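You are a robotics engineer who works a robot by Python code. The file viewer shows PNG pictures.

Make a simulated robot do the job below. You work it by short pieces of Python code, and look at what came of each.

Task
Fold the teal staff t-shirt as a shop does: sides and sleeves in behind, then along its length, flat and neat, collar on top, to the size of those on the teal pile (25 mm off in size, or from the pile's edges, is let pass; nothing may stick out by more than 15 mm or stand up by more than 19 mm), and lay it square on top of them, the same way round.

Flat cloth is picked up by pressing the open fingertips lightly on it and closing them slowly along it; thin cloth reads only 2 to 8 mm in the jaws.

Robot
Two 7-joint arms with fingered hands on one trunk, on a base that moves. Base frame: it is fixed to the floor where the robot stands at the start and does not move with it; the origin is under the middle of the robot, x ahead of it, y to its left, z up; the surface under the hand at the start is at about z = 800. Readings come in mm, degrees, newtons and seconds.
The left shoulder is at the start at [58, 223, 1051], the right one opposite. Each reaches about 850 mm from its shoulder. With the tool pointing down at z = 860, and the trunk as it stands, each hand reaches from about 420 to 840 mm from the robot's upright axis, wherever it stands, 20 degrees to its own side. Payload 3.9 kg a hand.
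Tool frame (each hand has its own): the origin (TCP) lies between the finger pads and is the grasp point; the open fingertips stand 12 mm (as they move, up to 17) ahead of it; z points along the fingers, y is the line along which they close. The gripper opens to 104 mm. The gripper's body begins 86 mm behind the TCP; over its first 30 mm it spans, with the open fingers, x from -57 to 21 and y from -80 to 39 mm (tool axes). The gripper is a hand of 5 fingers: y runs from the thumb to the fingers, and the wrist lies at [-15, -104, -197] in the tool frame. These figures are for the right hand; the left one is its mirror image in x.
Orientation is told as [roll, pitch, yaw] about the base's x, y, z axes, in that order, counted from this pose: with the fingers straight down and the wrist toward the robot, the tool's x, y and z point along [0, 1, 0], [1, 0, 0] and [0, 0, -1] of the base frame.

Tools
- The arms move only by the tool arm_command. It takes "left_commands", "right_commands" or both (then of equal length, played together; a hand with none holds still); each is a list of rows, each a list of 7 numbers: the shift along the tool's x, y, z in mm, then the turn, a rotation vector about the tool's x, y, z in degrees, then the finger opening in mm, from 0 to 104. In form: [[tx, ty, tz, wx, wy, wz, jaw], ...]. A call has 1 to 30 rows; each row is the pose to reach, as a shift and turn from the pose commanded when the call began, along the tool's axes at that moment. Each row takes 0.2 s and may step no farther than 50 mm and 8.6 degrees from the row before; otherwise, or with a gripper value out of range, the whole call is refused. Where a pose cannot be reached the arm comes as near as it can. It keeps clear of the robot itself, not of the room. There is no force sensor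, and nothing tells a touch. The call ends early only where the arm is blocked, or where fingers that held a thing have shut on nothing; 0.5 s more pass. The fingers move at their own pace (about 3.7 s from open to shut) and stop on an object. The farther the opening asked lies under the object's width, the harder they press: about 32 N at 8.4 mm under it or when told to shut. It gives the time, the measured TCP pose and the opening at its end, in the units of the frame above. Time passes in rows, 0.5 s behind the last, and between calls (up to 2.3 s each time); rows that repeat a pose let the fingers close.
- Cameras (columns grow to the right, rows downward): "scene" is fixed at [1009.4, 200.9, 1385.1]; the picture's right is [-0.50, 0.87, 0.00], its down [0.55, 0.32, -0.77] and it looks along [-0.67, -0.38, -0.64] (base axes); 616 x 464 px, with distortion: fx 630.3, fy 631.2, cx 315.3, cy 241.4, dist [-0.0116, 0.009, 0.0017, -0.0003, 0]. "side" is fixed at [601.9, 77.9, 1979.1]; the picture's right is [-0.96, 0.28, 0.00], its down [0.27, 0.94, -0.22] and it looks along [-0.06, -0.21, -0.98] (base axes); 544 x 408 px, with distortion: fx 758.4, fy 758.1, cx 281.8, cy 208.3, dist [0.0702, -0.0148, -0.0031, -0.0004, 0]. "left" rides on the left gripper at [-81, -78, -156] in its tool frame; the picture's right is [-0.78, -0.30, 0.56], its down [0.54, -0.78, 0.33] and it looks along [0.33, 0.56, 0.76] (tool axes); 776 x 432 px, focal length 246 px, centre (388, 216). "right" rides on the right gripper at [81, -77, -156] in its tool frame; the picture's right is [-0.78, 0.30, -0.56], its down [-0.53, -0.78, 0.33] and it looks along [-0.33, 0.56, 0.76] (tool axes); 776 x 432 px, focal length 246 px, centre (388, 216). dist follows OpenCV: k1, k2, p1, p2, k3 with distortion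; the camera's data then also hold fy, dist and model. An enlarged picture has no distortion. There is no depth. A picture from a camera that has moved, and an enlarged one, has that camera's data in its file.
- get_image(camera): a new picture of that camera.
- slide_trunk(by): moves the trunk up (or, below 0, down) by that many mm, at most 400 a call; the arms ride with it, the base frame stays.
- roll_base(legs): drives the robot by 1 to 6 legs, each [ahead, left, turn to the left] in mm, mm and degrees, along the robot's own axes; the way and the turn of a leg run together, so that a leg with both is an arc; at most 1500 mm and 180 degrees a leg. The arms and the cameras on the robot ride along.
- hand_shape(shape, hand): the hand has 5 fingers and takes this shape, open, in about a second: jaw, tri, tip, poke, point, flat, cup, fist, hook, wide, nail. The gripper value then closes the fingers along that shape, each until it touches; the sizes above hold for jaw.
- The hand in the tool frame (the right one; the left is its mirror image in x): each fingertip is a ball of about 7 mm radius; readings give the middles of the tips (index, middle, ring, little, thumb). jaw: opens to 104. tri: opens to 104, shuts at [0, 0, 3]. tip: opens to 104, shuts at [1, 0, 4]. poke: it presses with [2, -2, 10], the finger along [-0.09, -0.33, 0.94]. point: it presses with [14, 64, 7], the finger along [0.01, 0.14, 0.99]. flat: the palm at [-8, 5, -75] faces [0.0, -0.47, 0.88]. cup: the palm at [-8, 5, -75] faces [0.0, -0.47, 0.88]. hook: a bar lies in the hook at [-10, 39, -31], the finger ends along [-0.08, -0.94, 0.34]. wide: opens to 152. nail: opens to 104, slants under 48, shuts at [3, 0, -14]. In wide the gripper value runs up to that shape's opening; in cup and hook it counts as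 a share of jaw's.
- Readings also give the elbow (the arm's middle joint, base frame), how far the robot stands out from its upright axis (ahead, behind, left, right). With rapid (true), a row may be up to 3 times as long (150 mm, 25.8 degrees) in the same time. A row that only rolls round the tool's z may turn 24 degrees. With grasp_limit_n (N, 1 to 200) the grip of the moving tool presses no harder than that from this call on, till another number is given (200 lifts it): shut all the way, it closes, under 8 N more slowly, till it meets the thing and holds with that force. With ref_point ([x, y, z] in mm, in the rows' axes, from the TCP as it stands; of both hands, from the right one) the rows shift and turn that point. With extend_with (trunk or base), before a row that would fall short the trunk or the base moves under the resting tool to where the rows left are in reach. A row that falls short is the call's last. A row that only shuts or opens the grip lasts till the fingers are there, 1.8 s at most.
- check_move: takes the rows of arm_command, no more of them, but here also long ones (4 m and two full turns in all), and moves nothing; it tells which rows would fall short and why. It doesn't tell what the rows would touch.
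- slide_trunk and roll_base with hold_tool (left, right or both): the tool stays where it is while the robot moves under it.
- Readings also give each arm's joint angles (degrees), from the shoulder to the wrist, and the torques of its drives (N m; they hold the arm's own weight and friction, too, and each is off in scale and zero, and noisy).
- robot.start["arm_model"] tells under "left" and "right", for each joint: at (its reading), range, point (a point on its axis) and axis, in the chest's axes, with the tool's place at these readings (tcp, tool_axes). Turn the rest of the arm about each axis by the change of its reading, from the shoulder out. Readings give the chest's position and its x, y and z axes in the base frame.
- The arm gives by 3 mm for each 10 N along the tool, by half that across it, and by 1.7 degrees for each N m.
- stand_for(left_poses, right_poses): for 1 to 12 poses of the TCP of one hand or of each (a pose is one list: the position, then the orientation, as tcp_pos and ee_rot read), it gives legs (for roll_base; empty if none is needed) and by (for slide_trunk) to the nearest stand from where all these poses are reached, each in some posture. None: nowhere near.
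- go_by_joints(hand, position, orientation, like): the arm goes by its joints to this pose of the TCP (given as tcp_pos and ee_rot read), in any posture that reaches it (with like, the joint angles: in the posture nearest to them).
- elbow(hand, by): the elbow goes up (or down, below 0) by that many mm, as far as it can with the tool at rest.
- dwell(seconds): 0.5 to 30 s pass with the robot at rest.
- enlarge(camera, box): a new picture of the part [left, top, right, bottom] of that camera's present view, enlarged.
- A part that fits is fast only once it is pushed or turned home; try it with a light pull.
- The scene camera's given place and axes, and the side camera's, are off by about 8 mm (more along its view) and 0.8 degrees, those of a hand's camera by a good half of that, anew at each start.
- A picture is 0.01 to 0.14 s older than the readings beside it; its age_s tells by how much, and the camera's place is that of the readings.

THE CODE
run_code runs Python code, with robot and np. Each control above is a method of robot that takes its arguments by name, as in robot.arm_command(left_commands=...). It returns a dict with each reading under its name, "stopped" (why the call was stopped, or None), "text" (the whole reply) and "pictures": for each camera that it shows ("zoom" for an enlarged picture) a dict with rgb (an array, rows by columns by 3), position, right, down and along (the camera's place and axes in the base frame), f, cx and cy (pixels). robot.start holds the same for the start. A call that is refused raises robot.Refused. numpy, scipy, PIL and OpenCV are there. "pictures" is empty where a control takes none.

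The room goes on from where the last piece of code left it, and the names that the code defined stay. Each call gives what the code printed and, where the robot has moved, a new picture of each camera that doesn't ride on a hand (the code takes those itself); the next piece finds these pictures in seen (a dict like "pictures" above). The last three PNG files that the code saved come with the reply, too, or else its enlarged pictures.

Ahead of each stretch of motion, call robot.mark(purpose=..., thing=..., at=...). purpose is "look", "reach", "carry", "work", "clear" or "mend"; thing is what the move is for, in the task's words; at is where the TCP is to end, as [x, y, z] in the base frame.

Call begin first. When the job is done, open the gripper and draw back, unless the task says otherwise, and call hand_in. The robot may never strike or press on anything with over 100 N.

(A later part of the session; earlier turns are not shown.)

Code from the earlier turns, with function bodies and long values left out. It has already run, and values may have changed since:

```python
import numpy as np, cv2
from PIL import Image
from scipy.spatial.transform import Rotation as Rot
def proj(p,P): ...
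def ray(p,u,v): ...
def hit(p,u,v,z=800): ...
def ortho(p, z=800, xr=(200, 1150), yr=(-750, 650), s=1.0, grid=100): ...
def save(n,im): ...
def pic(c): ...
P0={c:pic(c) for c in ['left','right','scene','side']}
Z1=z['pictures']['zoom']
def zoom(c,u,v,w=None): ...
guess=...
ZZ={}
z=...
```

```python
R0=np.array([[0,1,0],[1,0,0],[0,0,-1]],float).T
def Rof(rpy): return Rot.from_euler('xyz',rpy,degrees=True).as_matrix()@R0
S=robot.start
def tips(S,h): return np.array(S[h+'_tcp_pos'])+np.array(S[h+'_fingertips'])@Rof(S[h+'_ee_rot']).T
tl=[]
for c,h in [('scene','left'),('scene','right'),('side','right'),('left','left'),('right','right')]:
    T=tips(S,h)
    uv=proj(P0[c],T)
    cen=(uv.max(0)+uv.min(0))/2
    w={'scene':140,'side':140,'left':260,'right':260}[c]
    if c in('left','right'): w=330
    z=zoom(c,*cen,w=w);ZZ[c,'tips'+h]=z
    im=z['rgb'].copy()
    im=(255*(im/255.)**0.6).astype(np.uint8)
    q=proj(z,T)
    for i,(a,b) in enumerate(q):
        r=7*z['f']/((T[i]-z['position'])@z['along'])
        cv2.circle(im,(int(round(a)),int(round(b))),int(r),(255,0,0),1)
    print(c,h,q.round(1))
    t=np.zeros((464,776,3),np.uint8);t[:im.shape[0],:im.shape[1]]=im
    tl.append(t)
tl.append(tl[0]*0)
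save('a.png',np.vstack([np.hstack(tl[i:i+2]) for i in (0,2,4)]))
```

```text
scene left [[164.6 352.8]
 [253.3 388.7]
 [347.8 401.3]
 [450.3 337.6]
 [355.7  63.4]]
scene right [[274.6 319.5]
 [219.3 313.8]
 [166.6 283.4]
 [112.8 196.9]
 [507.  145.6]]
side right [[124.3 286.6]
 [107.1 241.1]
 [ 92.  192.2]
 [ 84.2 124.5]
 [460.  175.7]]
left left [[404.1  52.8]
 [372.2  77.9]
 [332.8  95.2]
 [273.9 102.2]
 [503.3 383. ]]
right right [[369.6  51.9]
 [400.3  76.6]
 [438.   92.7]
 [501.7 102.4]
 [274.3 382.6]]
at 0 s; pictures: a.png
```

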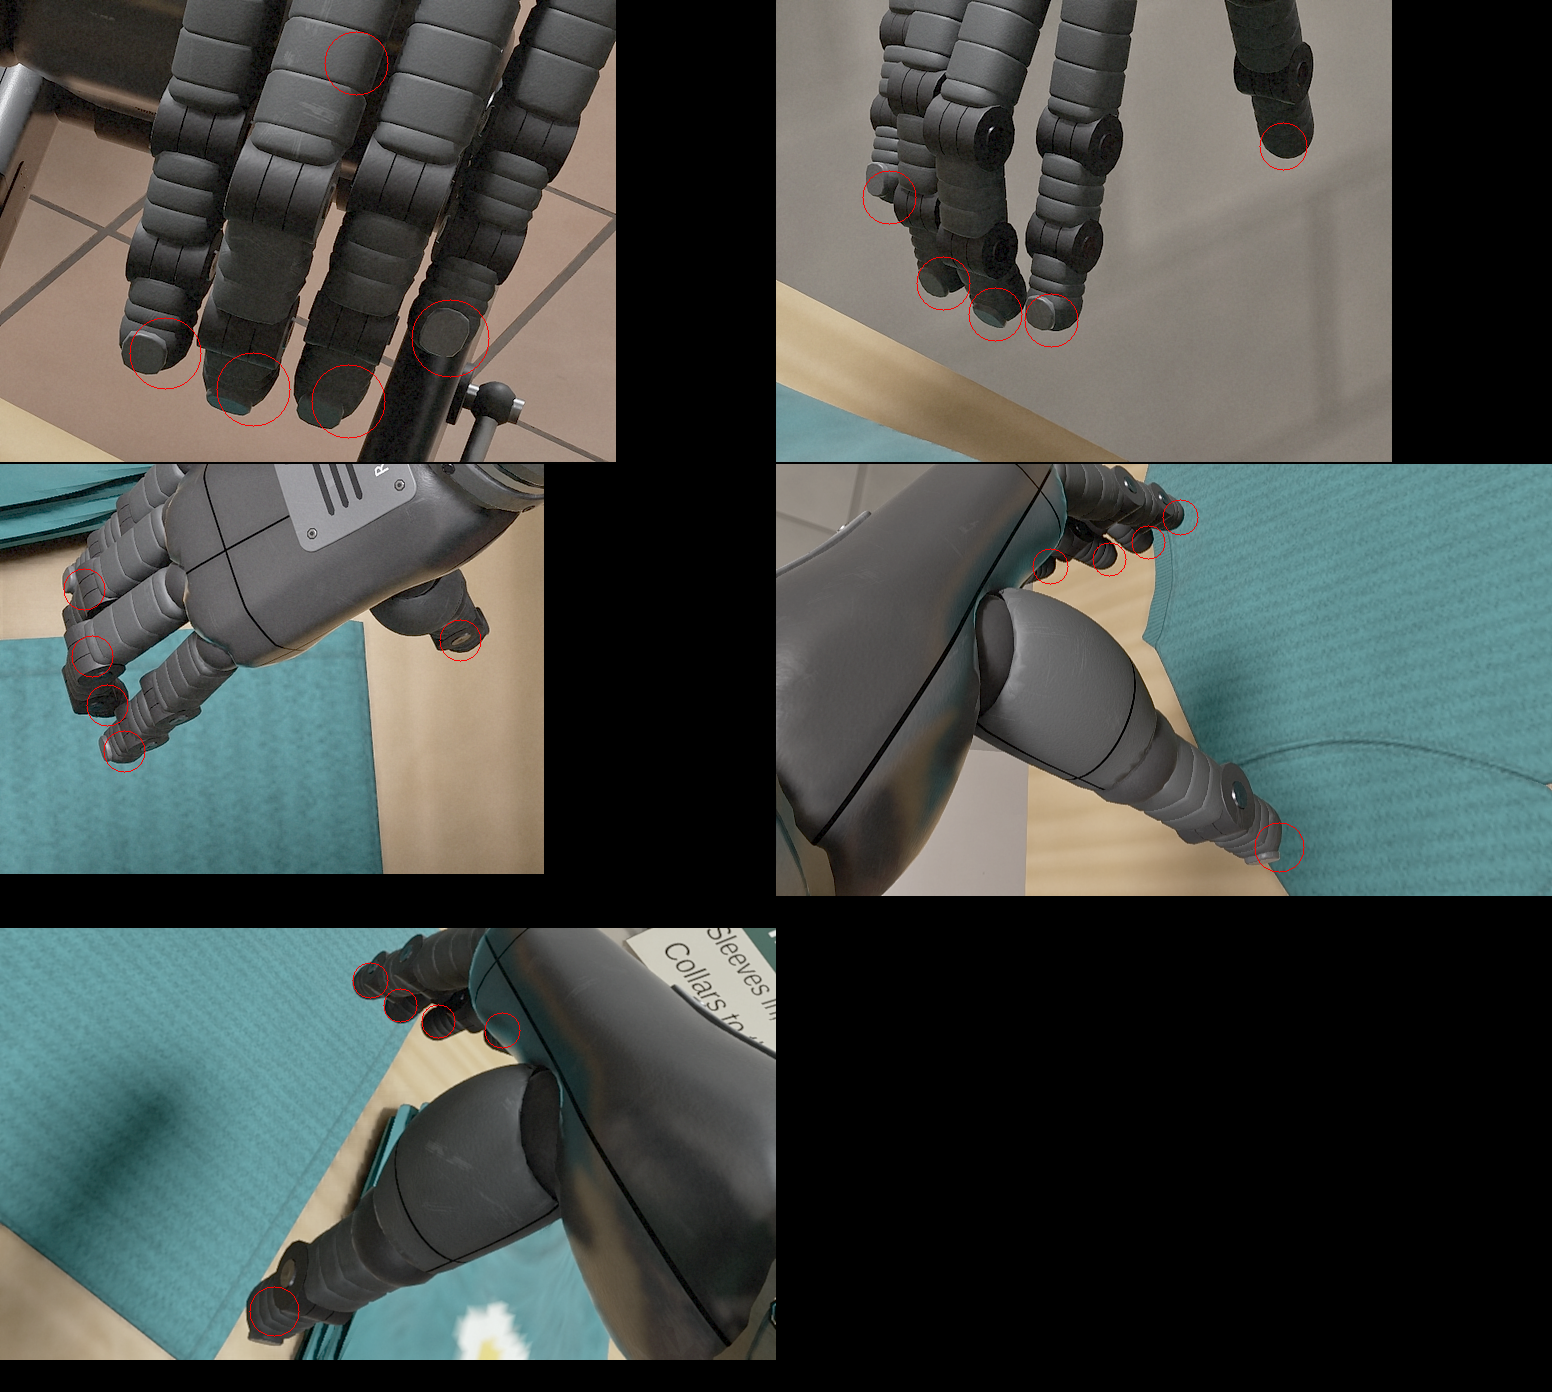

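```python
from scipy.optimize import least_squares
tobs={('left','narm'):(60,177),('left','nsl'):(46,132),('left','farm'):(136,213),('left','fsl'):(152,209),('left','ncol'):(198,215),('left','fsh'):(202,215),
('right','nhem'):(147,180),('right','narm'):(199,170),('right','nsl'):(241,150),('right','farm'):(220,218),('right','fsl'):(221,228),
('scene','nhem'):(230,168),('scene','narm'):(218,155),('scene','nsl'):(189,145),('scene','nsu'):(195,138),('scene','nsh'):(201,150),
('side','nhem'):(200,213),('side','narm'):(224,185),('side','nsl'):(204,166),('side','farm'):(204,217),('side','fsl'):(225,185),('side','fhem'):(201,209),
('left','fsu'):(160,215),('right','fsu'):(205,220)}
OBS=[] # (cam, picdict, name or 3D, uv, sigma(px))
for (c,k),(a,b) in tobs.items():
    z=ZZ[c,k];uv=np.array(z['o'])+np.array([a,b])/2
    OBS.append((c,z,k,uv,2.0 if k!='fsu' else 8))
fo={('scene','left'):{0:(157,340),1:(241,378),2:(333,391),3:(447,325)},('scene','right'):{0:(277,306),1:(220,300),2:(166,272),3:(112,180),4:(510,134)},
('side','right'):{0:(122,278),4:(460,168)},('left','left'):{0:(392,49),1:(361,73),2:(324,90),4:(480,373)},('right','right'):{0:(370,53),1:(401,77),2:(438,94),4:(273,385)}}
for (c,h),d in fo.items():
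    T=tips(S,h)
    for i,uv in d.items(): OBS.append((c,ZZ[c,'tips'+h],T[i],np.array(uv,float),{'scene':7,'side':7}.get(c,3.5)))
CAMS=['left','right','scene','side']
CAL={c:np.zeros(6) for c in CAMS}
def corr(p,d):
    B=np.stack([p['right'],p['down'],p['along']],1)
    U,_,Vt=np.linalg.svd(B);B=U@Vt
    B2=B@Rot.from_rotvec(np.radians(d[3:])).as_matrix()
    q=dict(p);q['position']=p['position']+B@d[:3];q['right'],q['down'],q['along']=B2.T
    return q
PTS={k:np.array([*v,804.]) for k,v in guess.items()}
def ba(flat,verbose=True):
    names=sorted({o[2] for o in OBS if isinstance(o[2],str)})
    def unpack(x):
        cal={c:x[6*i:6*i+6] for i,c in enumerate(CAMS)}
        pts={n:x[25+3*i:28+3*i] for i,n in enumerate(names)}
        return cal,x[24],pts
    def res(x):
        cal,z0,pts=unpack(x);r=[]
        for c,p,k,uv,s in OBS:
            X=pts[k] if isinstance(k,str) else k
            r+=list((proj(corr(p,cal[c]),X)-uv)/s)
        for c in CAMS:
            sg=np.array([2.7,2.7,3.5,.27,.27,.27]) if c in('left','right') else np.array([5,5,8,.5,.5,.5])
            r+=list(cal[c]/sg)
        for n in names:
            if n in flat: r.append((pts[n][2]-z0)/1.0)
        r.append((z0-803)/10)
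        return np.array(r)
    x0=np.concatenate([CAL[c] for c in CAMS]+[[803]]+[PTS[n] for n in names])
    s=least_squares(res,x0,loss='soft_l1')
    cal,z0,pts=unpack(s.x);CAL.update(cal);PTS.update(pts)
    cov=np.linalg.inv(s.jac.T@s.jac)
    if verbose:
        print('z0',z0,np.sqrt(cov[24,24]),'cost',s.cost)
        for c in CAMS: print(c,cal[c].round(2))
        for n in names: print(n,pts[n].round(1))
        print(res(s.x)[:2*len(OBS)].round(1))
FLAT=list(guess)
ba(FLAT)
```

```text
z0 802.2922404146602 2.287036595722888 cost 14.127968015506408
left [ 3.66  0.77 -5.74 -0.1   0.44 -0.24]
right [ 0.43  1.12 -1.67  0.54 -0.12 -0.32]
scene [-2.09 -3.08 -4.73 -0.6   0.21  0.07]
side [-0.35 -0.88 -1.3  -0.27 -0.03  0.45]
farm [948.9 -37.1 801.3]
fhem [ 855.4 -438.3  802.3]
fsh [958.2 193.7 802.3]
fsl [988.1 -65.7 802.7]
fsu [1101.3   46.3  802.4]
narm [460.8  76.  801.9]
ncol [692.6 316.9 802.3]
nhem [ 370.1 -326.9  802.1]
nsh [549.8 290.7 802.3]
nsl [412.8  66.4 803.7]
nsu [359.4 217.5 802.3]
[ 0.3 -0.2 -0.   0.2 -0.5 -0.3  0.5  0.1 -0.   0.  -0.  -0.   0.5  0.
 -0.2 -0.2  0.   0.2 -0.5 -0.6  0.3  0.2  0.5  0.  -0.2 -0.  -0.1  0.4
  0.  -0.  -0.  -0.  -0.1  0.1  0.1  0.1 -0.1  0.2  0.  -0.7 -0.   0.5
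  0.  -0.  -0.4  0.2  0.2  0.4  0.1 -0.1  0.7 -0.4  0.9 -0.5 -0.9  0.
 -0.5 -0.  -0.2 -0.  -0.  -0.4 -0.   0.4 -0.9 -0.5  0.3 -0.4 -0.2 -0.9
 -0.3  0.4 -0.3  0.5 -0.7  0.5  0.6 -1.3 -0.1  0.5 -0.3  0.7 -0.1  0.5
 -0.1 -0.9]
at 0 s; pictures: none, as the robot has not moved
```

```python
def C(c,p=None): return corr(p if p is not None else pic(c),CAL[c])
Q={c:C(c,P0[c]) for c in CAMS}
d=PTS['narm']-PTS['nhem'];print(np.degrees(np.arctan2(d[1],d[0]))-90,np.linalg.norm(d))
d=PTS['farm']-PTS['fhem'];print(np.degrees(np.arctan2(d[1],d[0]))-90,np.linalg.norm(d))
d=PTS['fhem']-PTS['nhem'];print(np.degrees(np.arctan2(d[1],d[0])),np.linalg.norm(d))
d=PTS['farm']-PTS['narm'];print(np.degrees(np.arctan2(d[1],d[0])),np.linalg.norm(d))
def tri(obs):
    A=np.zeros((3,3));b=np.zeros(3)
    for p,(u,v) in obs:
        d=ray(p,u,v);M=np.eye(3)-np.outer(d,d);A+=M;b+=M@p['position']
    X=np.linalg.solve(A,b)
    return X,[ (proj(p,X)-np.array(uv)).round(1) for p,uv in obs]
def yellow(p,box):
    im=p['rgb'].astype(float);l,t,r,b=box
    s=im[t:b,l:r];m=np.clip((s[...,0]-s[...,2])-50,0,None)*(s[...,1]>0.85*s[...,0])
    yy,xx=np.mgrid[t:b,l:r];return (xx*m).sum()/m.sum(),(yy*m).sum()/m.sum()
a=yellow(Q['scene'],(70,145,105,170));b=yellow(Q['right'],(438,345,462,380))
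print(a,b,tri([(Q['scene'],a),(Q['right'],b)]))
TH=-12.8
def T2B(u,v,z=0):
    c,s=np.cos(np.radians(TH)),np.sin(np.radians(TH));return np.array([c*u-s*v,s*u+c*v,z])
def B2T(P):
    c,s=np.cos(np.radians(TH)),np.sin(np.radians(TH));P=np.asarray(P,float);return np.array([c*P[0]+s*P[1],-s*P[0]+c*P[1],P[2]])
for k,v in PTS.items(): print(k,B2T(v).round(1))
def orthoT(p,z=803,xr=(250,1100),yr=(-720,600),s=1.0,grid=100,gam=1):
    xs=np.arange(xr[1],xr[0],-1/s);ys=np.arange(yr[1],yr[0],-1/s)
    U,V=np.meshgrid(xs,ys,indexing='ij')
    c,sn=np.cos(np.radians(TH)),np.sin(np.radians(TH))
    uv=proj(p,np.stack([c*U-sn*V,sn*U+c*V,np.full_like(U,z)],-1))
    uv=np.nan_to_num(uv,nan=-1000).astype(np.float32)
    im=np.ascontiguousarray(cv2.remap(p['rgb'],uv[...,0],uv[...,1],cv2.INTER_CUBIC))
    if gam!=1: im=(255*(im/255.)**gam).astype(np.uint8)
    if grid:
        ov=im.copy()
        for x in range(int(np.ceil(xr[0]/grid))*grid,int(xr[1])+1,grid):
            r=int(round((xr[1]-x)*s));cv2.line(ov,(0,r),(im.shape[1],r),(255,255,255),1)
            for I in(im,ov):cv2.putText(I,str(x),(2,r-2),0,0.45,(255,255,0),1)
        for y in range(int(np.ceil(yr[0]/grid))*grid,int(yr[1])+1,grid):
            cc=int(round((yr[1]-y)*s));cv2.line(ov,(cc,0),(cc,im.shape[0]),(255,255,255),1)
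            for I in(im,ov):cv2.putText(I,str(y),(cc+2,12),0,0.45,(255,255,0),1)
        im=cv2.addWeighted(im,0.72,ov,0.28,0)
    return im
ims=[orthoT(Q[c]) for c in ['left','right','side','scene']]
st=np.stack(ims).astype(float);w=st[...,1]**3+1e-3
save('a.png',((st*w[...,None]).sum(0)/w.sum(0)[...,None]).astype(np.uint8))
```

```text
-12.67851471125735 412.9521804338382
-13.119892274212987 411.9151642201146
-12.925860337808507 497.92700590205624
-13.044384352616932 501.10603911063913
(np.float64(86.02673796791444), np.float64(156.55187165775402)) (np.float64(449.2297531398874), np.float64(363.28453876136854)) (array([ 450.66863075, -531.96449065,  848.8858024 ]), [array([1.3, 1.2]), array([1.4, 0.2])])
nhem [ 433.4 -236.8  802.1]
narm [432.5 176.2 801.9]
nsl [387.8 156.2 803.7]
nsu [302.3 291.7 802.3]
farm [933.6 174.  801.3]
fsl [978.1 154.8 802.7]
fsu [1063.7  289.2  802.4]
fhem [ 931.3 -237.9  802.3]
ncol [605.1 462.5 802.3]
nsh [471.8 405.3 802.3]
fsh [891.5 401.1 802.3]
at 0 s; pictures: a.png
```

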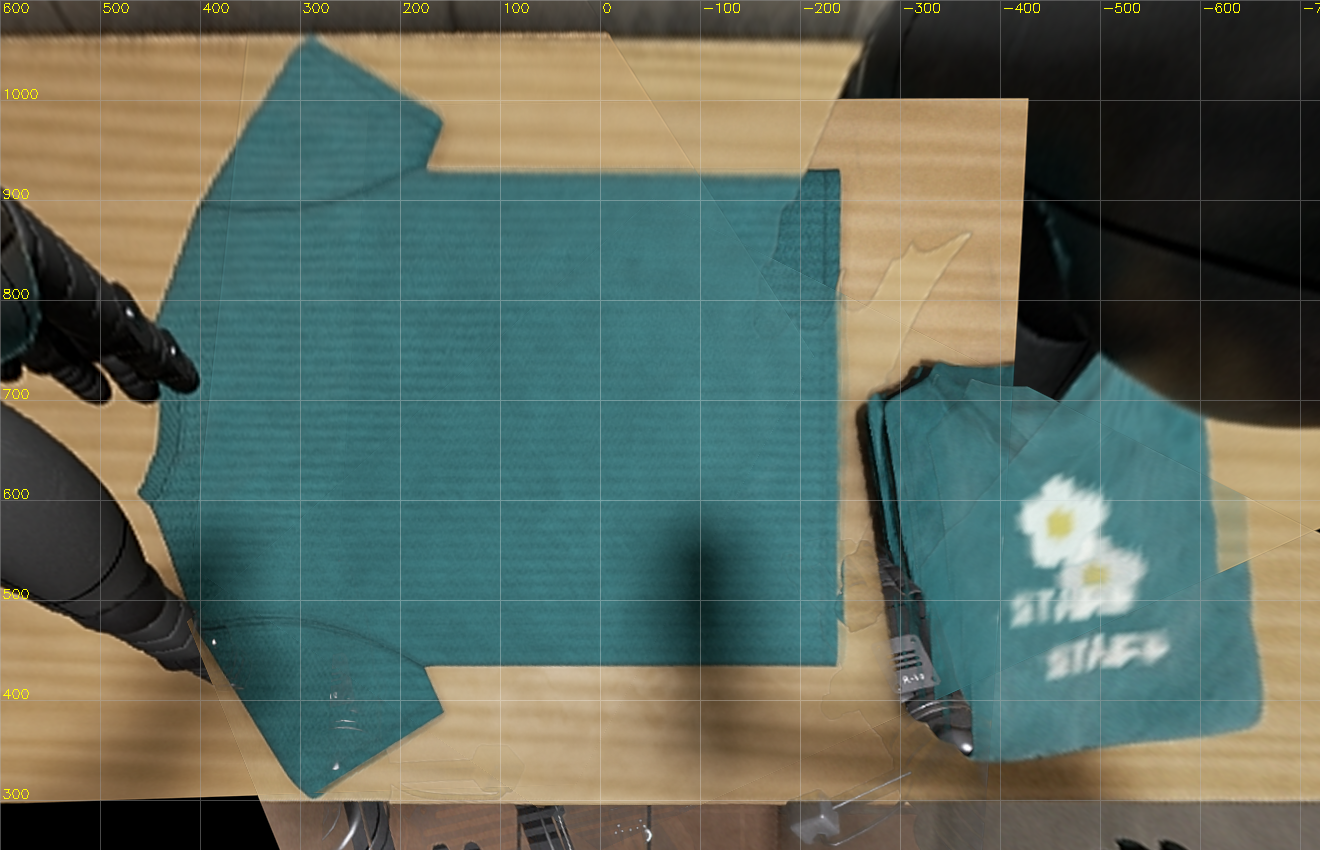

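```python
zs=C('scene',robot.enlarge(camera='scene',box=[0,80,240,260])['pictures']['zoom'])
zr=C('right',robot.enlarge(camera='right',box=[320,230,600,432])['pictures']['zoom'])
zd=C('side',robot.enlarge(camera='side',box=[140,0,400,110])['pictures']['zoom'])
a=[orthoT(p,z=849,xr=(330,800),yr=(-640,-220),s=1.25,grid=50,gam=0.8) for p in (zs,zr,zd)]
save('a.png',np.hstack(a))
t=[]
for box in ([150,125,240,200],[0,205,110,285]):
    z=robot.enlarge(camera='scene',box=box)['pictures']['zoom']['rgb'];t.append((255*(z/255.)**0.55).astype(np.uint8))
save('b.png',np.hstack(t))
z=robot.enlarge(camera='right',box=[320,340,440,432])['pictures']['zoom']['rgb']
z2=robot.enlarge(camera='side',box=[150,0,290,100])['pictures']['zoom']['rgb']
t=np.zeros((432,776+544,3),np.uint8);t[:,:776]=z;t[:408,776:]=z2
save('c.png',(255*(t/255.)**0.55).astype(np.uint8))
```

```text
Traceback (most recent call last):
  File "code8", line 13, in <module>
    t=np.zeros((432,776+544,3),np.uint8);t[:,:776]=z;t[:408,776:]=z2
                                                     ~^^^^^^^^^^^
ValueError: could not broadcast input array from shape (410,544,3) into shape (408,544,3)
at 0 s; pictures: a.png, b.png
```

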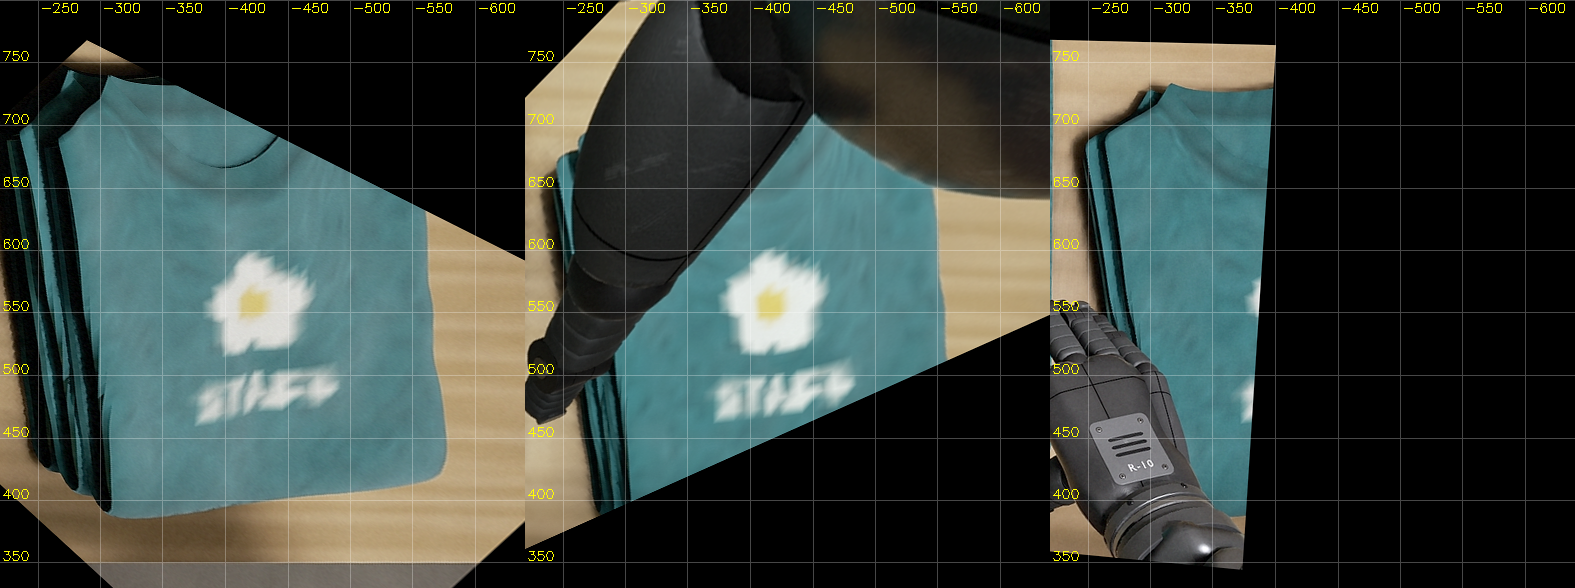

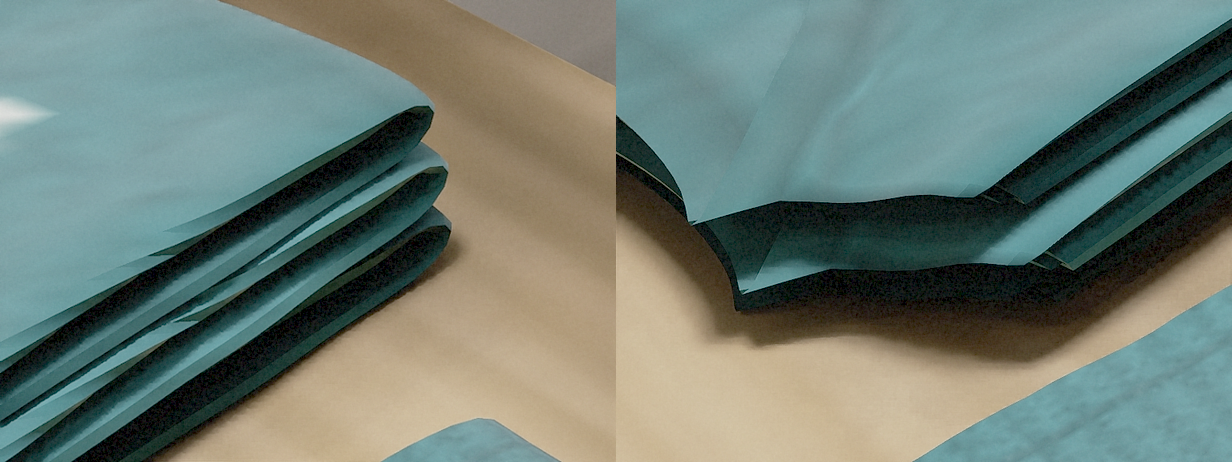

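```python
z=robot.enlarge(camera='scene',box=[300,0,616,310])['pictures']['zoom']['rgb']
z2=robot.enlarge(camera='side',box=[400,130,544,370])['pictures']['zoom']['rgb']
t=np.zeros((470,616+544,3),np.uint8);t[:z.shape[0],:616]=z;t[:z2.shape[0],616:]=z2
save('c.png',cv2.resize((255*(t/255.)**0.55).astype(np.uint8),None,fx=1.35,fy=1.35))
def poseT(u,v,z,yaw=0,tilt=0,roll=0):
    # tilt>0: fingers point forward (away from wrist side); yaw in table frame
    R=Rot.from_euler('z',yaw+TH,degrees=True).as_matrix()@Rot.from_euler('y',-tilt,degrees=True).as_matrix()@Rot.from_euler('x',roll,degrees=True).as_matrix()@R0
    return T2B(u,v,z),R
def p6(P): return [*map(float,P[0]),*map(float,Rot.from_matrix(P[1]@R0.T).as_euler('xyz',degrees=True))]
r=robot.stand_for(left_poses=[p6(poseT(350,240,815,-28)),p6(poseT(543,240,1010,-28)),p6(poseT(730,240,825,-28,-20))],right_poses=[p6(poseT(455,-215,815)),p6(poseT(543,-215,910)),p6(poseT(640,-215,825,0,-20))])
print(r['text'])
r=robot.stand_for(left_poses=[p6(poseT(1000,240,815,20)),p6(poseT(821,240,1010,20)),p6(poseT(640,240,835,20,20))],right_poses=[p6(poseT(910,-215,815)),p6(poseT(821,-215,910)),p6(poseT(730,-215,825,0,20))])
print(r['text'])
```

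```text
legs: [[75.0, -150.0, 0.0], [0.0, 0.0, -30.0]]
by: -100.0
legs: None
by: None
at 0 s; pictures: scene, side, c.png
```

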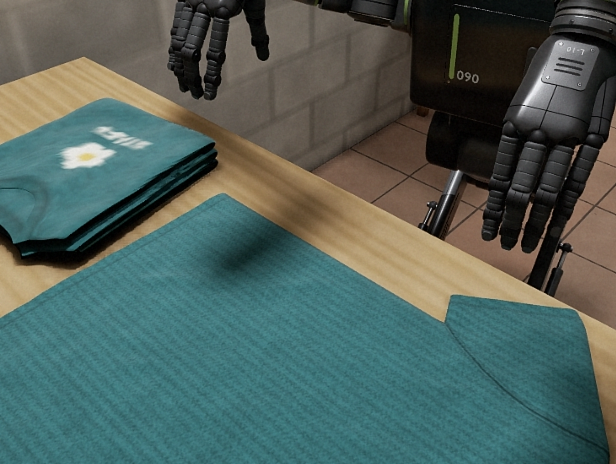

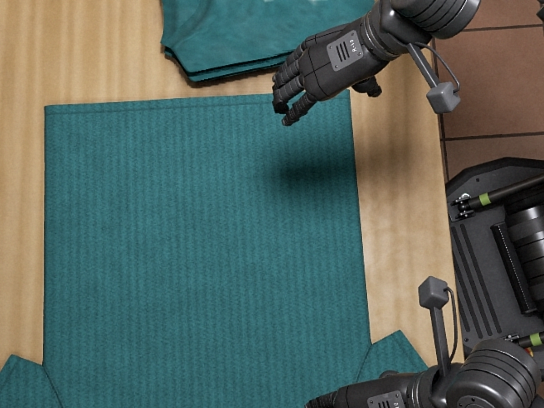

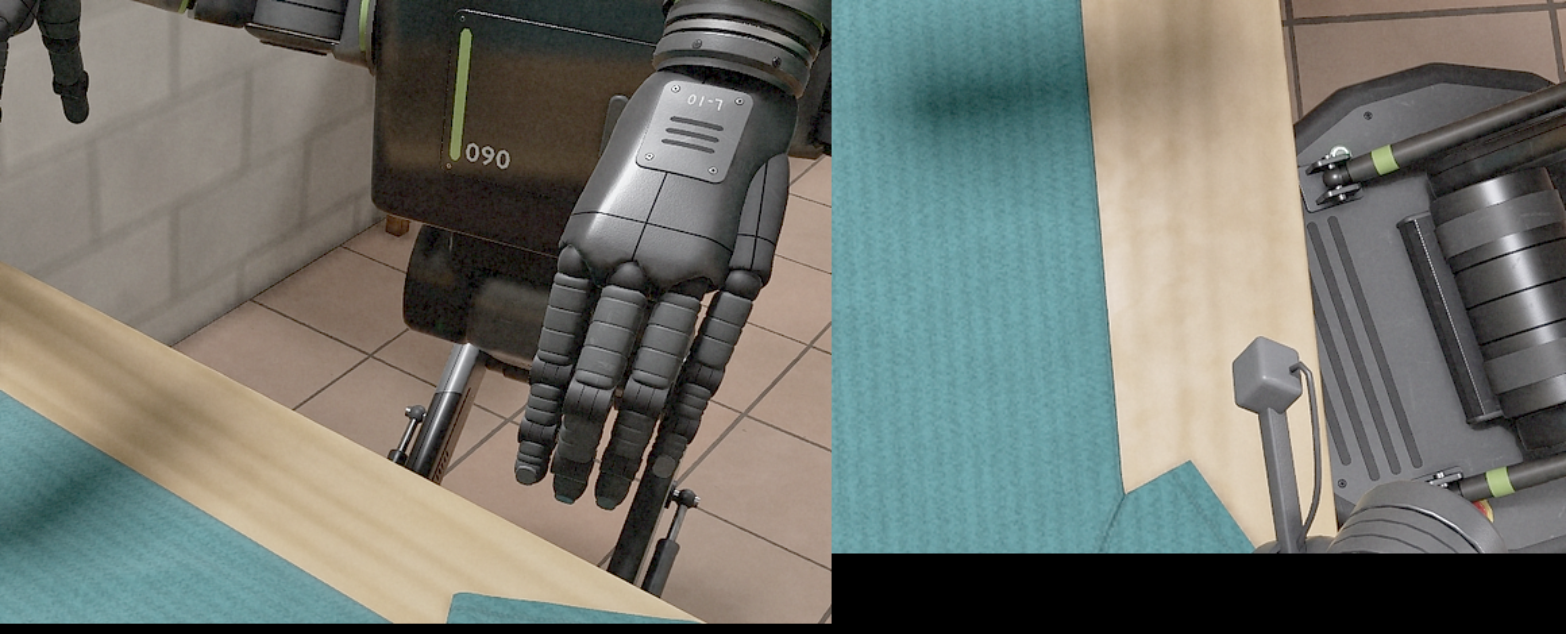

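```python
def hity(p,u,v,y):
    d=ray(p,u,v);t=(y-p['position'][1])/d[1];return p['position']+t*d
for y in(-120,-140,-153): print('chest corner',hity(Q['scene'],411,103,y).round(), 'waist',hity(Q['scene'],428,160,y*0.7).round())
AM=robot.start['arm_model']
def fk(h,q,full=False):
    m=AM[h];R=np.eye(3);t=np.zeros(3);pts=[];axs=[]
    for i in range(7):
        a=np.array(m['axis'][i]);a/=np.linalg.norm(a);p=np.array(m['point'][i])
        pts.append(R@p+t);axs.append(R@a)
        Ri=Rot.from_rotvec(a*np.radians(q[i]-m['at'][i])).as_matrix()
        t=R@(p-Ri@p)+t;R=R@Ri
    P=R@np.array(m['tcp'])+t;Rt=R@np.array(m['tool_axes']).T
    return (P,Rt,np.array(pts),np.array(axs)) if full else (P,Rt)
def chest(S): return np.array(S['chest position']),np.array(S['chest axes']).T
cp,cR=chest(S)
for h in('left','right'):
    P,R,pts,axs=fk(h,S[h+'_joint angles'],True);print(h,cp+cR@P,S[h+'_tcp_pos']);print((cp+pts@cR.T).round())
def ik(h,Pose,cp,cR,q0,w=0.02):
    m=AM[h];lo,hi=np.array(m['range']).T;lo=lo+3;hi=hi-3
    Pt=cR.T@(Pose[0]-cp);Rt=cR.T@Pose[1]
    def res(q):
        P,R=fk(h,q);return np.concatenate([P-Pt,200*Rot.from_matrix(R@Rt.T).as_rotvec(),w*(q-q0)])
    s=least_squares(res,np.clip(q0,lo+.1,hi-.1),bounds=(lo,hi),max_nfev=60)
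    return s.x,np.linalg.norm(s.fun[:6])
def stand(u,v,yaw,dz=0,pitch=9.66,fwd=20):
    Rz=Rot.from_euler('z',yaw+TH,degrees=True).as_matrix()
    return T2B(u,v,1057+dz)+Rz@np.array([fwd,0,0]),Rz@Rot.from_euler('y',pitch,degrees=True).as_matrix()
ql=np.array(S['left_joint angles']);qr=np.array(S['right_joint angles'])
c=stand(0,0,0)
for tilt in(-30,-15,0,15,30):
    print('tilt',tilt,[ (u,int(ik('left',poseT(u,240,815,0,tilt),*c,ql)[1])) for u in (300,340,380,420,700,760,800,840,880,920)])
print(robot.stand_for(left_poses=[p6(poseT(1000,240,815,0))],right_poses=[p6(poseT(910,-215,815))])['text'])
print(robot.stand_for(left_poses=[p6(poseT(1000,240,815,0,20))],right_poses=[p6(poseT(910,-215,815))])['text'])
```

```text
chest corner [ 129. -120.  905.] waist [113. -84. 798.]
chest corner [  74. -140.  874.] waist [ 68. -98. 769.]
chest corner [  38. -153.  855.] waist [  40. -107.  750.]
left [ 521.67716921  132.92150319 1058.61627379] [523.2, 132.3, 1056.9]
[[  58.  154. 1051.]
 [  58.  223. 1051.]
 [ 132.  283. 1074.]
 [ 316.  407. 1136.]
 [ 360.  330. 1179.]
 [ 417.  148. 1256.]
 [ 450.  148. 1212.]]
right [ 448.64157445 -226.59892626 1066.40783001] [450.5, -227.0, 1064.7]
[[  58. -154. 1051.]
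 [  58. -223. 1051.]
 [ 107. -306. 1071.]
 [ 233. -489. 1129.]
 [ 279. -417. 1179.]
 [ 344. -241. 1264.]
 [ 378. -241. 1220.]]
tilt -30 [(300, 0), (340, 0), (380, 0), (420, 0), (700, 13), (760, 53), (800, 80), (840, 108), (880, 136), (920, 164)]
tilt -15 [(300, 35), (340, 9), (380, 0), (420, 0), (700, 0), (760, 15), (800, 42), (840, 71), (880, 100), (920, 130)]
tilt 0 [(300, 73), (340, 46), (380, 18), (420, 0), (700, 0), (760, 0), (800, 6), (840, 35), (880, 66), (920, 98)]
tilt 15 [(300, 103), (340, 79), (380, 51), (420, 20), (700, 0), (760, 0), (800, 0), (840, 3), (880, 36), (920, 70)]
tilt 30 [(300, 86), (340, 78), (380, 61), (420, 35), (700, 0), (760, 0), (800, 0), (840, 0), (880, 12), (920, 49)]
legs: [[225.0, -75.0, 0.0], [0.0, 0.0, -15.0]]
by: 0.0
legs: [[225.0, -75.0, 0.0], [0.0, 0.0, -15.0]]
by: 0.0
at 0 s; pictures: scene, side
```

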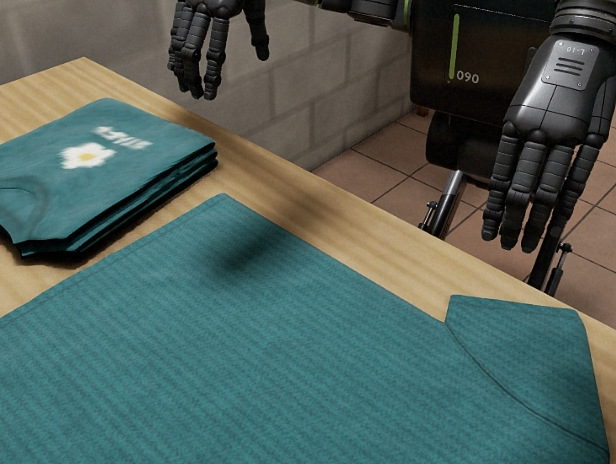

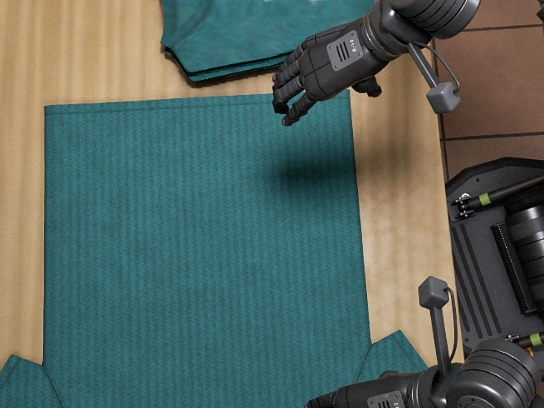

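```python
def standinfo(r):
    if r.get('legs') is None: return None
    x,y,a=0,0,0
    for l in r['legs']:
        c,s=np.cos(np.radians(a)),np.sin(np.radians(a));x+=c*l[0]-s*l[1];y+=s*l[0]+c*l[1];a+=l[2]
    return B2T([x,y,0])[:2].round(),round(a-TH),r['by']
for u in(900,950,1000,1030,1060,1100,1150):
    r=robot.stand_for(left_poses=[p6(poseT(u,240,815,0))],right_poses=[p6(poseT(u,-215,815))]);print(u,standinfo(r))
# wall: tile joints seen by both hand cameras
def orthoW(p,u,vr=(-700,700),zr=(700,1350),s=0.6):
    V,Z=np.meshgrid(np.arange(vr[1],vr[0],-1/s),np.arange(zr[1],zr[0],-1/s))
    c,sn=np.cos(np.radians(TH)),np.sin(np.radians(TH))
    uv=np.nan_to_num(proj(p,np.stack([c*u-sn*V,sn*u+c*V,Z],-1)),nan=-1000).astype(np.float32)
    return cv2.remap(p['rgb'],uv[...,0],uv[...,1],cv2.INTER_CUBIC)
rows=[]
for u in(1070,1100,1130):
    rows.append(np.hstack([orthoW(Q['left'],u),orthoW(Q['right'],u)]))
save('a.png',(255*(np.vstack(rows)/255.)**0.7).astype(np.uint8))
```

```text
900 (array([236., -23.]), -2, 0.0)
950 (array([236., -23.]), -2, 0.0)
1000 None
1030 None
1060 None
1100 None
1150 None
at 0 s; pictures: scene, side, a.png
```

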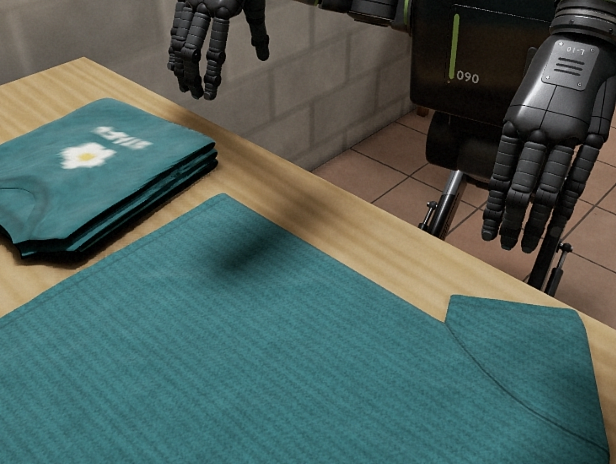

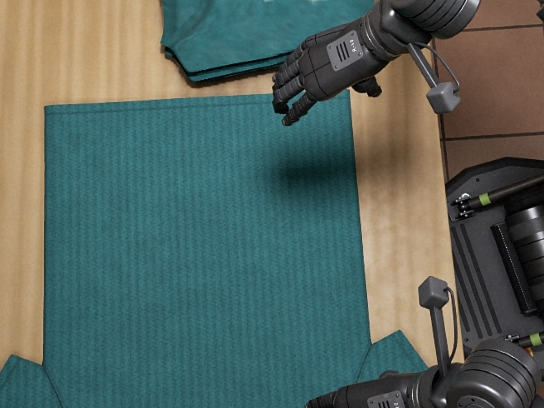

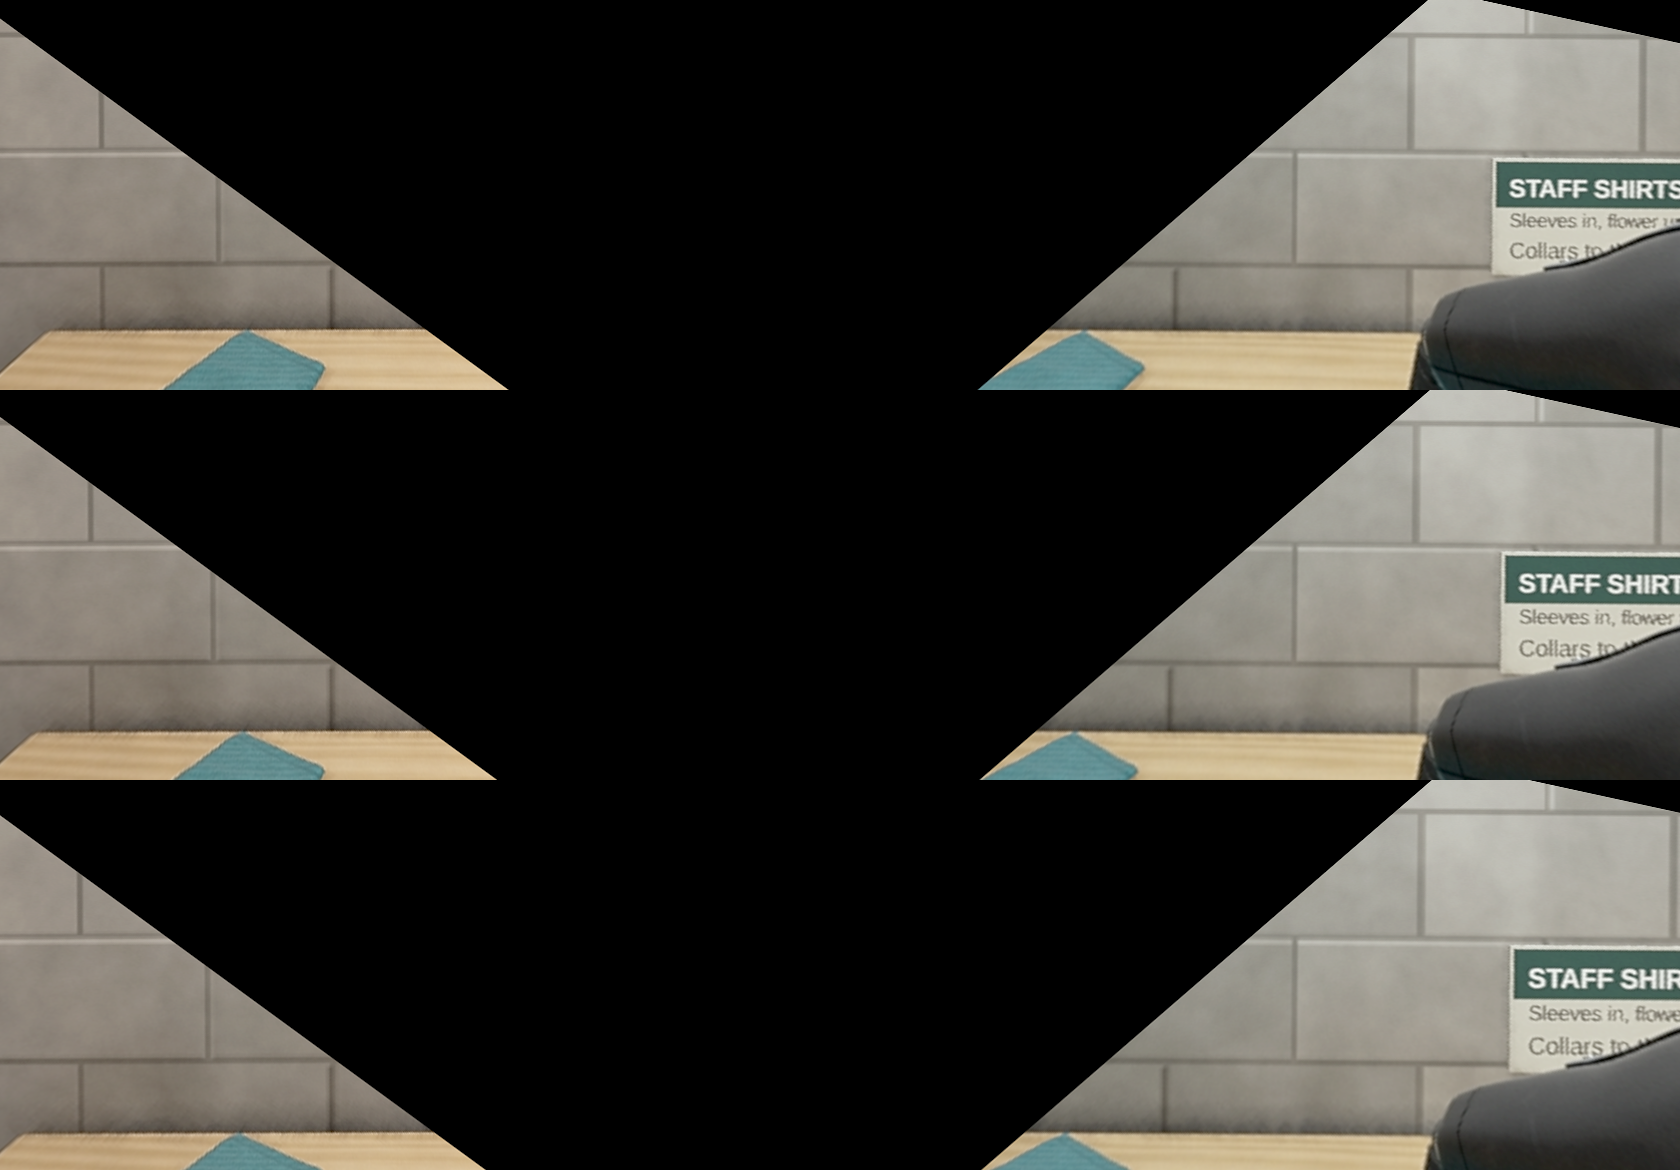

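```python
print(standinfo(robot.stand_for(left_poses=[p6(poseT(500,900,900,0))])))
print(standinfo(robot.stand_for(left_poses=[p6(poseT(850,240,815,0))],right_poses=[p6(poseT(850,-215,815))])))
print(standinfo(robot.stand_for(left_poses=[p6(poseT(800,240,815,0))],right_poses=[p6(poseT(800,-215,815))])))
print(standinfo(robot.stand_for(left_poses=[p6(poseT(1010,225,815,-30))],right_poses=[p6(poseT(915,-215,815))])))
def evalpath(h,poses,c,q0=None):
    q=(ql if h=='left' else qr).copy() if q0 is None else q0;out=[];qs=[]
    for P in poses:
        q,e=ik(h,P,*c,q);out.append(int(round(e)));qs.append(q.round())
    return out,qs
Lp=[poseT(350,288,816,-12),poseT(543,288,990,-5,-10),poseT(735,288,830,0,-25),poseT(790,288,830,0,-15)]
Rp=[poseT(452,-212,816,0),poseT(543,-212,890,0,-10),poseT(625,-212,825,0,-25),poseT(675,-212,825,0,-15)]
for dz in(0,-100):
  for st in[(0,0,12.8),(0,0,0),(40,-100,0),(80,-100,0),(80,-200,0),(40,-100,-15),(80,-100,-15),(100,-100,-25),(40,0,-25)]:
    c=stand(*st,dz=dz)
    print(dz,st,evalpath('left',Lp,c)[0],evalpath('right',Rp,c)[0])
```

```text
(array([170., 269.]), 13, 0.0)
(array([219.,  50.]), -2, 0.0)
(array([219.,  50.]), 13, 0.0)
None
0 (0, 0, 12.8) [0, 0, 60, 73] [2, 0, 0, 0]
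0 (0, 0, 0) [20, 0, 26, 38] [0, 0, 0, 0]
0 (40, -100, 0) [0, 0, 13, 24] [0, 0, 0, 0]
0 (80, -100, 0) [10, 0, 0, 0] [11, 0, 0, 0]
0 (80, -200, 0) [0, 0, 12, 22] [0, 0, 0, 0]
0 (40, -100, -15) [2, 0, 0, 2] [0, 0, 0, 0]
0 (80, -100, -15) [21, 0, 0, 0] [0, 0, 0, 0]
0 (100, -100, -25) [0, 25, 0, 0] [0, 0, 0, 0]
0 (40, 0, -25) [58, 0, 0, 0] [0, 0, 0, 0]
-100 (0, 0, 12.8) [0, 0, 64, 76] [0, 0, 0, 0]
-100 (0, 0, 0) [15, 0, 32, 42] [0, 0, 0, 0]
-100 (40, -100, 0) [0, 0, 19, 29] [0, 0, 0, 0]
-100 (80, -100, 0) [7, 0, 0, 3] [7, 0, 0, 0]
-100 (80, -200, 0) [0, 0, 17, 27] [0, 0, 0, 0]
-100 (40, -100, -15) [0, 0, 0, 0] [0, 0, 0, 0]
-100 (80, -100, -15) [7, 0, 0, 0] [0, 0, 0, 0]
-100 (100, -100, -25) [57, 0, 0, 0] [0, 0, 0, 0]
-100 (40, 0, -25) [54, 0, 0, 0] [0, 0, 0, 4]
at 0 s; pictures: scene, side
```

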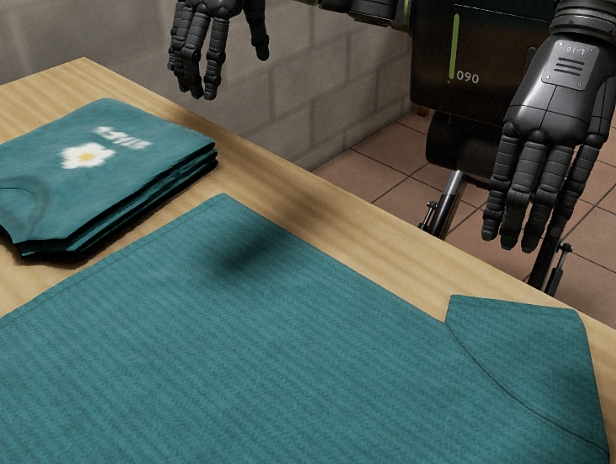

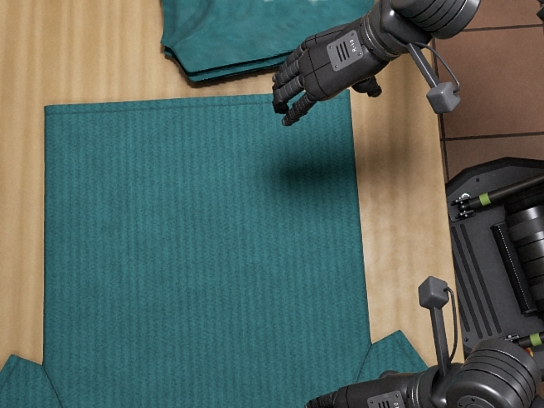

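```python
for uv in[(310,172),(350,148),(405,115),(422,113)]: print(uv,B2T(hit(Q['scene'],*uv,z=0)).round())
for uv in[(85,57),(0,86),(300,166),(600,322)]: print(uv,B2T(hit(Q['scene'],*uv,z=800)).round())
for uv in[(622/2,860/2),(637/2,272/2)]: print(uv,B2T(hit(Q['left'],*uv,z=800)).round())
for st in[(45,-130,-12),(55,-140,-10),(60,-160,-12),(65,-130,-6)]:
    c=stand(*st);a=evalpath('left',Lp,c);b=evalpath('right',Rp,c);print(st,a[0],b[0]);print(np.array(a[1]));print(np.array(b[1]))
```

```text
(310, 172) [-580. -992.    0.]
(350, 148) [-824. -990.    0.]
(405, 115) [-1206.  -987.     0.]
(422, 113) [-1273.  -941.     0.]
(85, 57) [ 297. -863.  800.]
(0, 86) [ 493. -868.  800.]
(300, 166) [ 294. -205.  800.]
(600, 322) [297. 320. 800.]
(311.0, 430.0) [297. 615. 800.]
(318.5, 136.0) [1068.  611.  800.]
(45, -130, -12) [0, 0, 0, 2] [0, 0, 0, 0]
[[ 110.  144. -101.  137.   86.  -57.   -8.]
 [ 124.   92.  -86.  102.   87.  -93.   16.]
 [  99.   48.  -88.   30.   90.  -79.   -6.]
 [  99.   37.  -85.    8.   92.  -69.  -18.]]
[[  93.   23.  -92.  126. -134.   91.  -89.]
 [  99.   17.  -81.   98. -114.   89. -112.]
 [  94.    1.  -80.   56. -108.   86. -138.]
 [  95.   -1.  -82.   51. -113.   77. -139.]]
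(55, -140, -10) [0, 0, 0, 2] [0, 0, 0, 0]
[[ 119.  144. -103.  136.   85.  -64.  -11.]
 [ 129.   91.  -91.  101.   88.  -92.   15.]
 [ 100.   47.  -92.   30.   93.  -78.   -7.]
 [  99.   35.  -89.    8.   96.  -68.  -19.]]
[[  93.   23.  -92.  128. -134.   94.  -86.]
 [  99.   18.  -80.  102. -114.   91. -109.]
 [  94.    5.  -81.   63. -108.   87. -133.]
 [  94.    3.  -82.   58. -114.   78. -135.]]
(60, -160, -12) [0, 0, 0, 9] [0, 0, 0, 0]
[[ 85. 144. -96. 132. 102. -35. -21.]
 [ 28. 127. -27. 100. 124. -54.  -0.]
 [-61. 139.  12.  32. 159. -64. -19.]
 [-63. 139.  14.  31. 161. -52. -20.]]
[[  93.   17.  -93.  126. -134.   94.  -84.]
 [  99.   13.  -81.   99. -115.   91. -108.]
 [  94.   -1.  -81.   59. -108.   87. -133.]
 [  95.   -3.  -82.   55. -114.   78. -134.]]
(65, -130, -6) [0, 0, 0, 1] [0, 0, 0, 0]
[[ 114.  138. -104.  138.   83.  -59.   -6.]
 [ 128.   85.  -93.  102.   90.  -89.   18.]
 [ 101.   42.  -94.   31.   94.  -77.   -4.]
 [  99.   30.  -90.    8.   97.  -68.  -17.]]
[[  92.   29.  -92.  134. -135.   96.  -83.]
 [  99.   26.  -80.  109. -114.   93. -106.]
 [  93.   14.  -81.   73. -107.   88. -129.]
 [  94.   13.  -82.   69. -114.   80. -130.]]
at 0 s; pictures: none, as the robot has not moved
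```

```python
from scipy.interpolate import CubicSpline, PchipInterpolator
from scipy.spatial.transform import RotationSpline
CMD={};JAW={'left':104.,'right':104.};LAST=S
def sync(r,hands=('left','right')):
    global LAST;LAST=r
    for h in hands: CMD[h]=(np.array(r[h+'_tcp_pos'],float),Rof(r[h+'_ee_rot']))
sync(S)
def rowsfrom(h,poses,jaws):
    P0_,R0_=CMD[h]
    return [[*map(float,R0_.T@(P-P0_)),*map(float,Rot.from_matrix(R0_.T@R).as_rotvec(degrees=True)),float(np.clip(j,0,104))] for (P,R),j in zip(poses,jaws)]
def toT(P):
    t=B2T(P[0]);M=Rot.from_euler('z',-TH,degrees=True).as_matrix()@P[1]@R0.T
    yaw,p,ro=Rot.from_matrix(M).as_euler('ZYX',degrees=True);return np.array([*t,yaw,-p,ro])
def path(h,wps,n,ease=True,ts=None,start=None):
    # wps: list of [u,v,z,yaw,tilt,roll,jaw] in table frame; returns n samples
    W=np.array([[*toT(CMD[h]),JAW[h]] if start is None else start]+[list(w) for w in wps],float)
    if ts is None:
        d=np.linalg.norm(np.diff(W[:,:3],axis=0),axis=1)+3*np.linalg.norm(np.diff(W[:,3:6],axis=0),axis=1)+1e-3
        ts=np.concatenate([[0],np.cumsum(d)])/d.sum()
    f=PchipInterpolator(ts,W,axis=0);t=np.arange(1,n+1)/n
    if ease: t=0.5*t+0.5*(3*t*t-2*t**3)
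    return f(t)
def report(r):
    print('t',r['time'],'stopped',r['stopped'],'base',B2T([*r['robot x, y, heading'][:2],0])[:2].round(1),round(r['robot x, y, heading'][2]-TH,1),'chest',r['chest position'])
    for h in('left','right'):
        m=toT((np.array(r[h+'_tcp_pos']),Rof(r[h+'_ee_rot'])));T=tips(r,h)
        print(h,'meas',m.round(1),'cmd',toT(CMD[h]).round(1),'w',r[h+'_gripper_width'],'\n   tipbottom',(T[:,2]-7).round(1),'tq',r[h+'_joint torques'],'q',np.round(r[h+'_joint angles']))
def mk(L=None,Rr=None):
    kw={}
    for h,A in(('left',L),('right',Rr)):
        if A is not None: kw[h+'_commands']=rowsfrom(h,[poseT(*a[:6]) for a in A],[a[6] for a in A])
    return kw
def check(L=None,Rr=None): print(robot.check_move(**mk(L,Rr))['text'])
def run(L=None,Rr=None,quiet=False,**k):
    global LAST
    r=robot.arm_command(**mk(L,Rr),**k);LAST=r
    for h,A in(('left',L),('right',Rr)):
        if A is not None: CMD[h]=poseT(*A[-1][:6]);JAW[h]=float(A[-1][6])
    if r['stopped']: print(r['text'])
    if not quiet: report(r)
    return r
def mark(p,thing,w): robot.mark(purpose=p,thing=thing,at=[float(x) for x in T2B(*w[:3])])
Lw=[[380,280,930,-8,0,0,55],[336,287,842,-12,0,0,44]]
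Rw=[[462,-195,930,3,0,0,55],[457,-212,842,0,0,0,40]]
L=path('left',Lw,13);Rr=path('right',Rw,13)
check(L,Rr)
L2=path('left',Lw+[[336,287,812,-12,0,0,44]],13);R2=path('right',Rw+[[457,-212,812,0,0,0,40]],13)
check(L2,R2)
```

```text
every row is in reach
left fingertips at the last pose, as now bent (base frame): [[441.0, 176.0, 840.0], [449.0, 191.0, 839.0], [457.0, 206.0, 843.0], [460.0, 221.0, 862.0], [337.0, 231.0, 841.0]]
right fingertips at the last pose, as now bent (base frame): [[456.0, -315.0, 840.0], [453.0, -332.0, 839.0], [449.0, -348.0, 843.0], [444.0, -362.0, 862.0], [340.0, -295.0, 841.0]]
every row is in reach
left fingertips at the last pose, as now bent (base frame): [[441.0, 176.0, 810.0], [449.0, 191.0, 809.0], [457.0, 206.0, 813.0], [460.0, 221.0, 832.0], [337.0, 231.0, 811.0]]
right fingertips at the last pose, as now bent (base frame): [[456.0, -315.0, 810.0], [453.0, -332.0, 809.0], [449.0, -348.0, 813.0], [444.0, -362.0, 832.0], [340.0, -295.0, 811.0]]
at 0 s; pictures: scene, side
```

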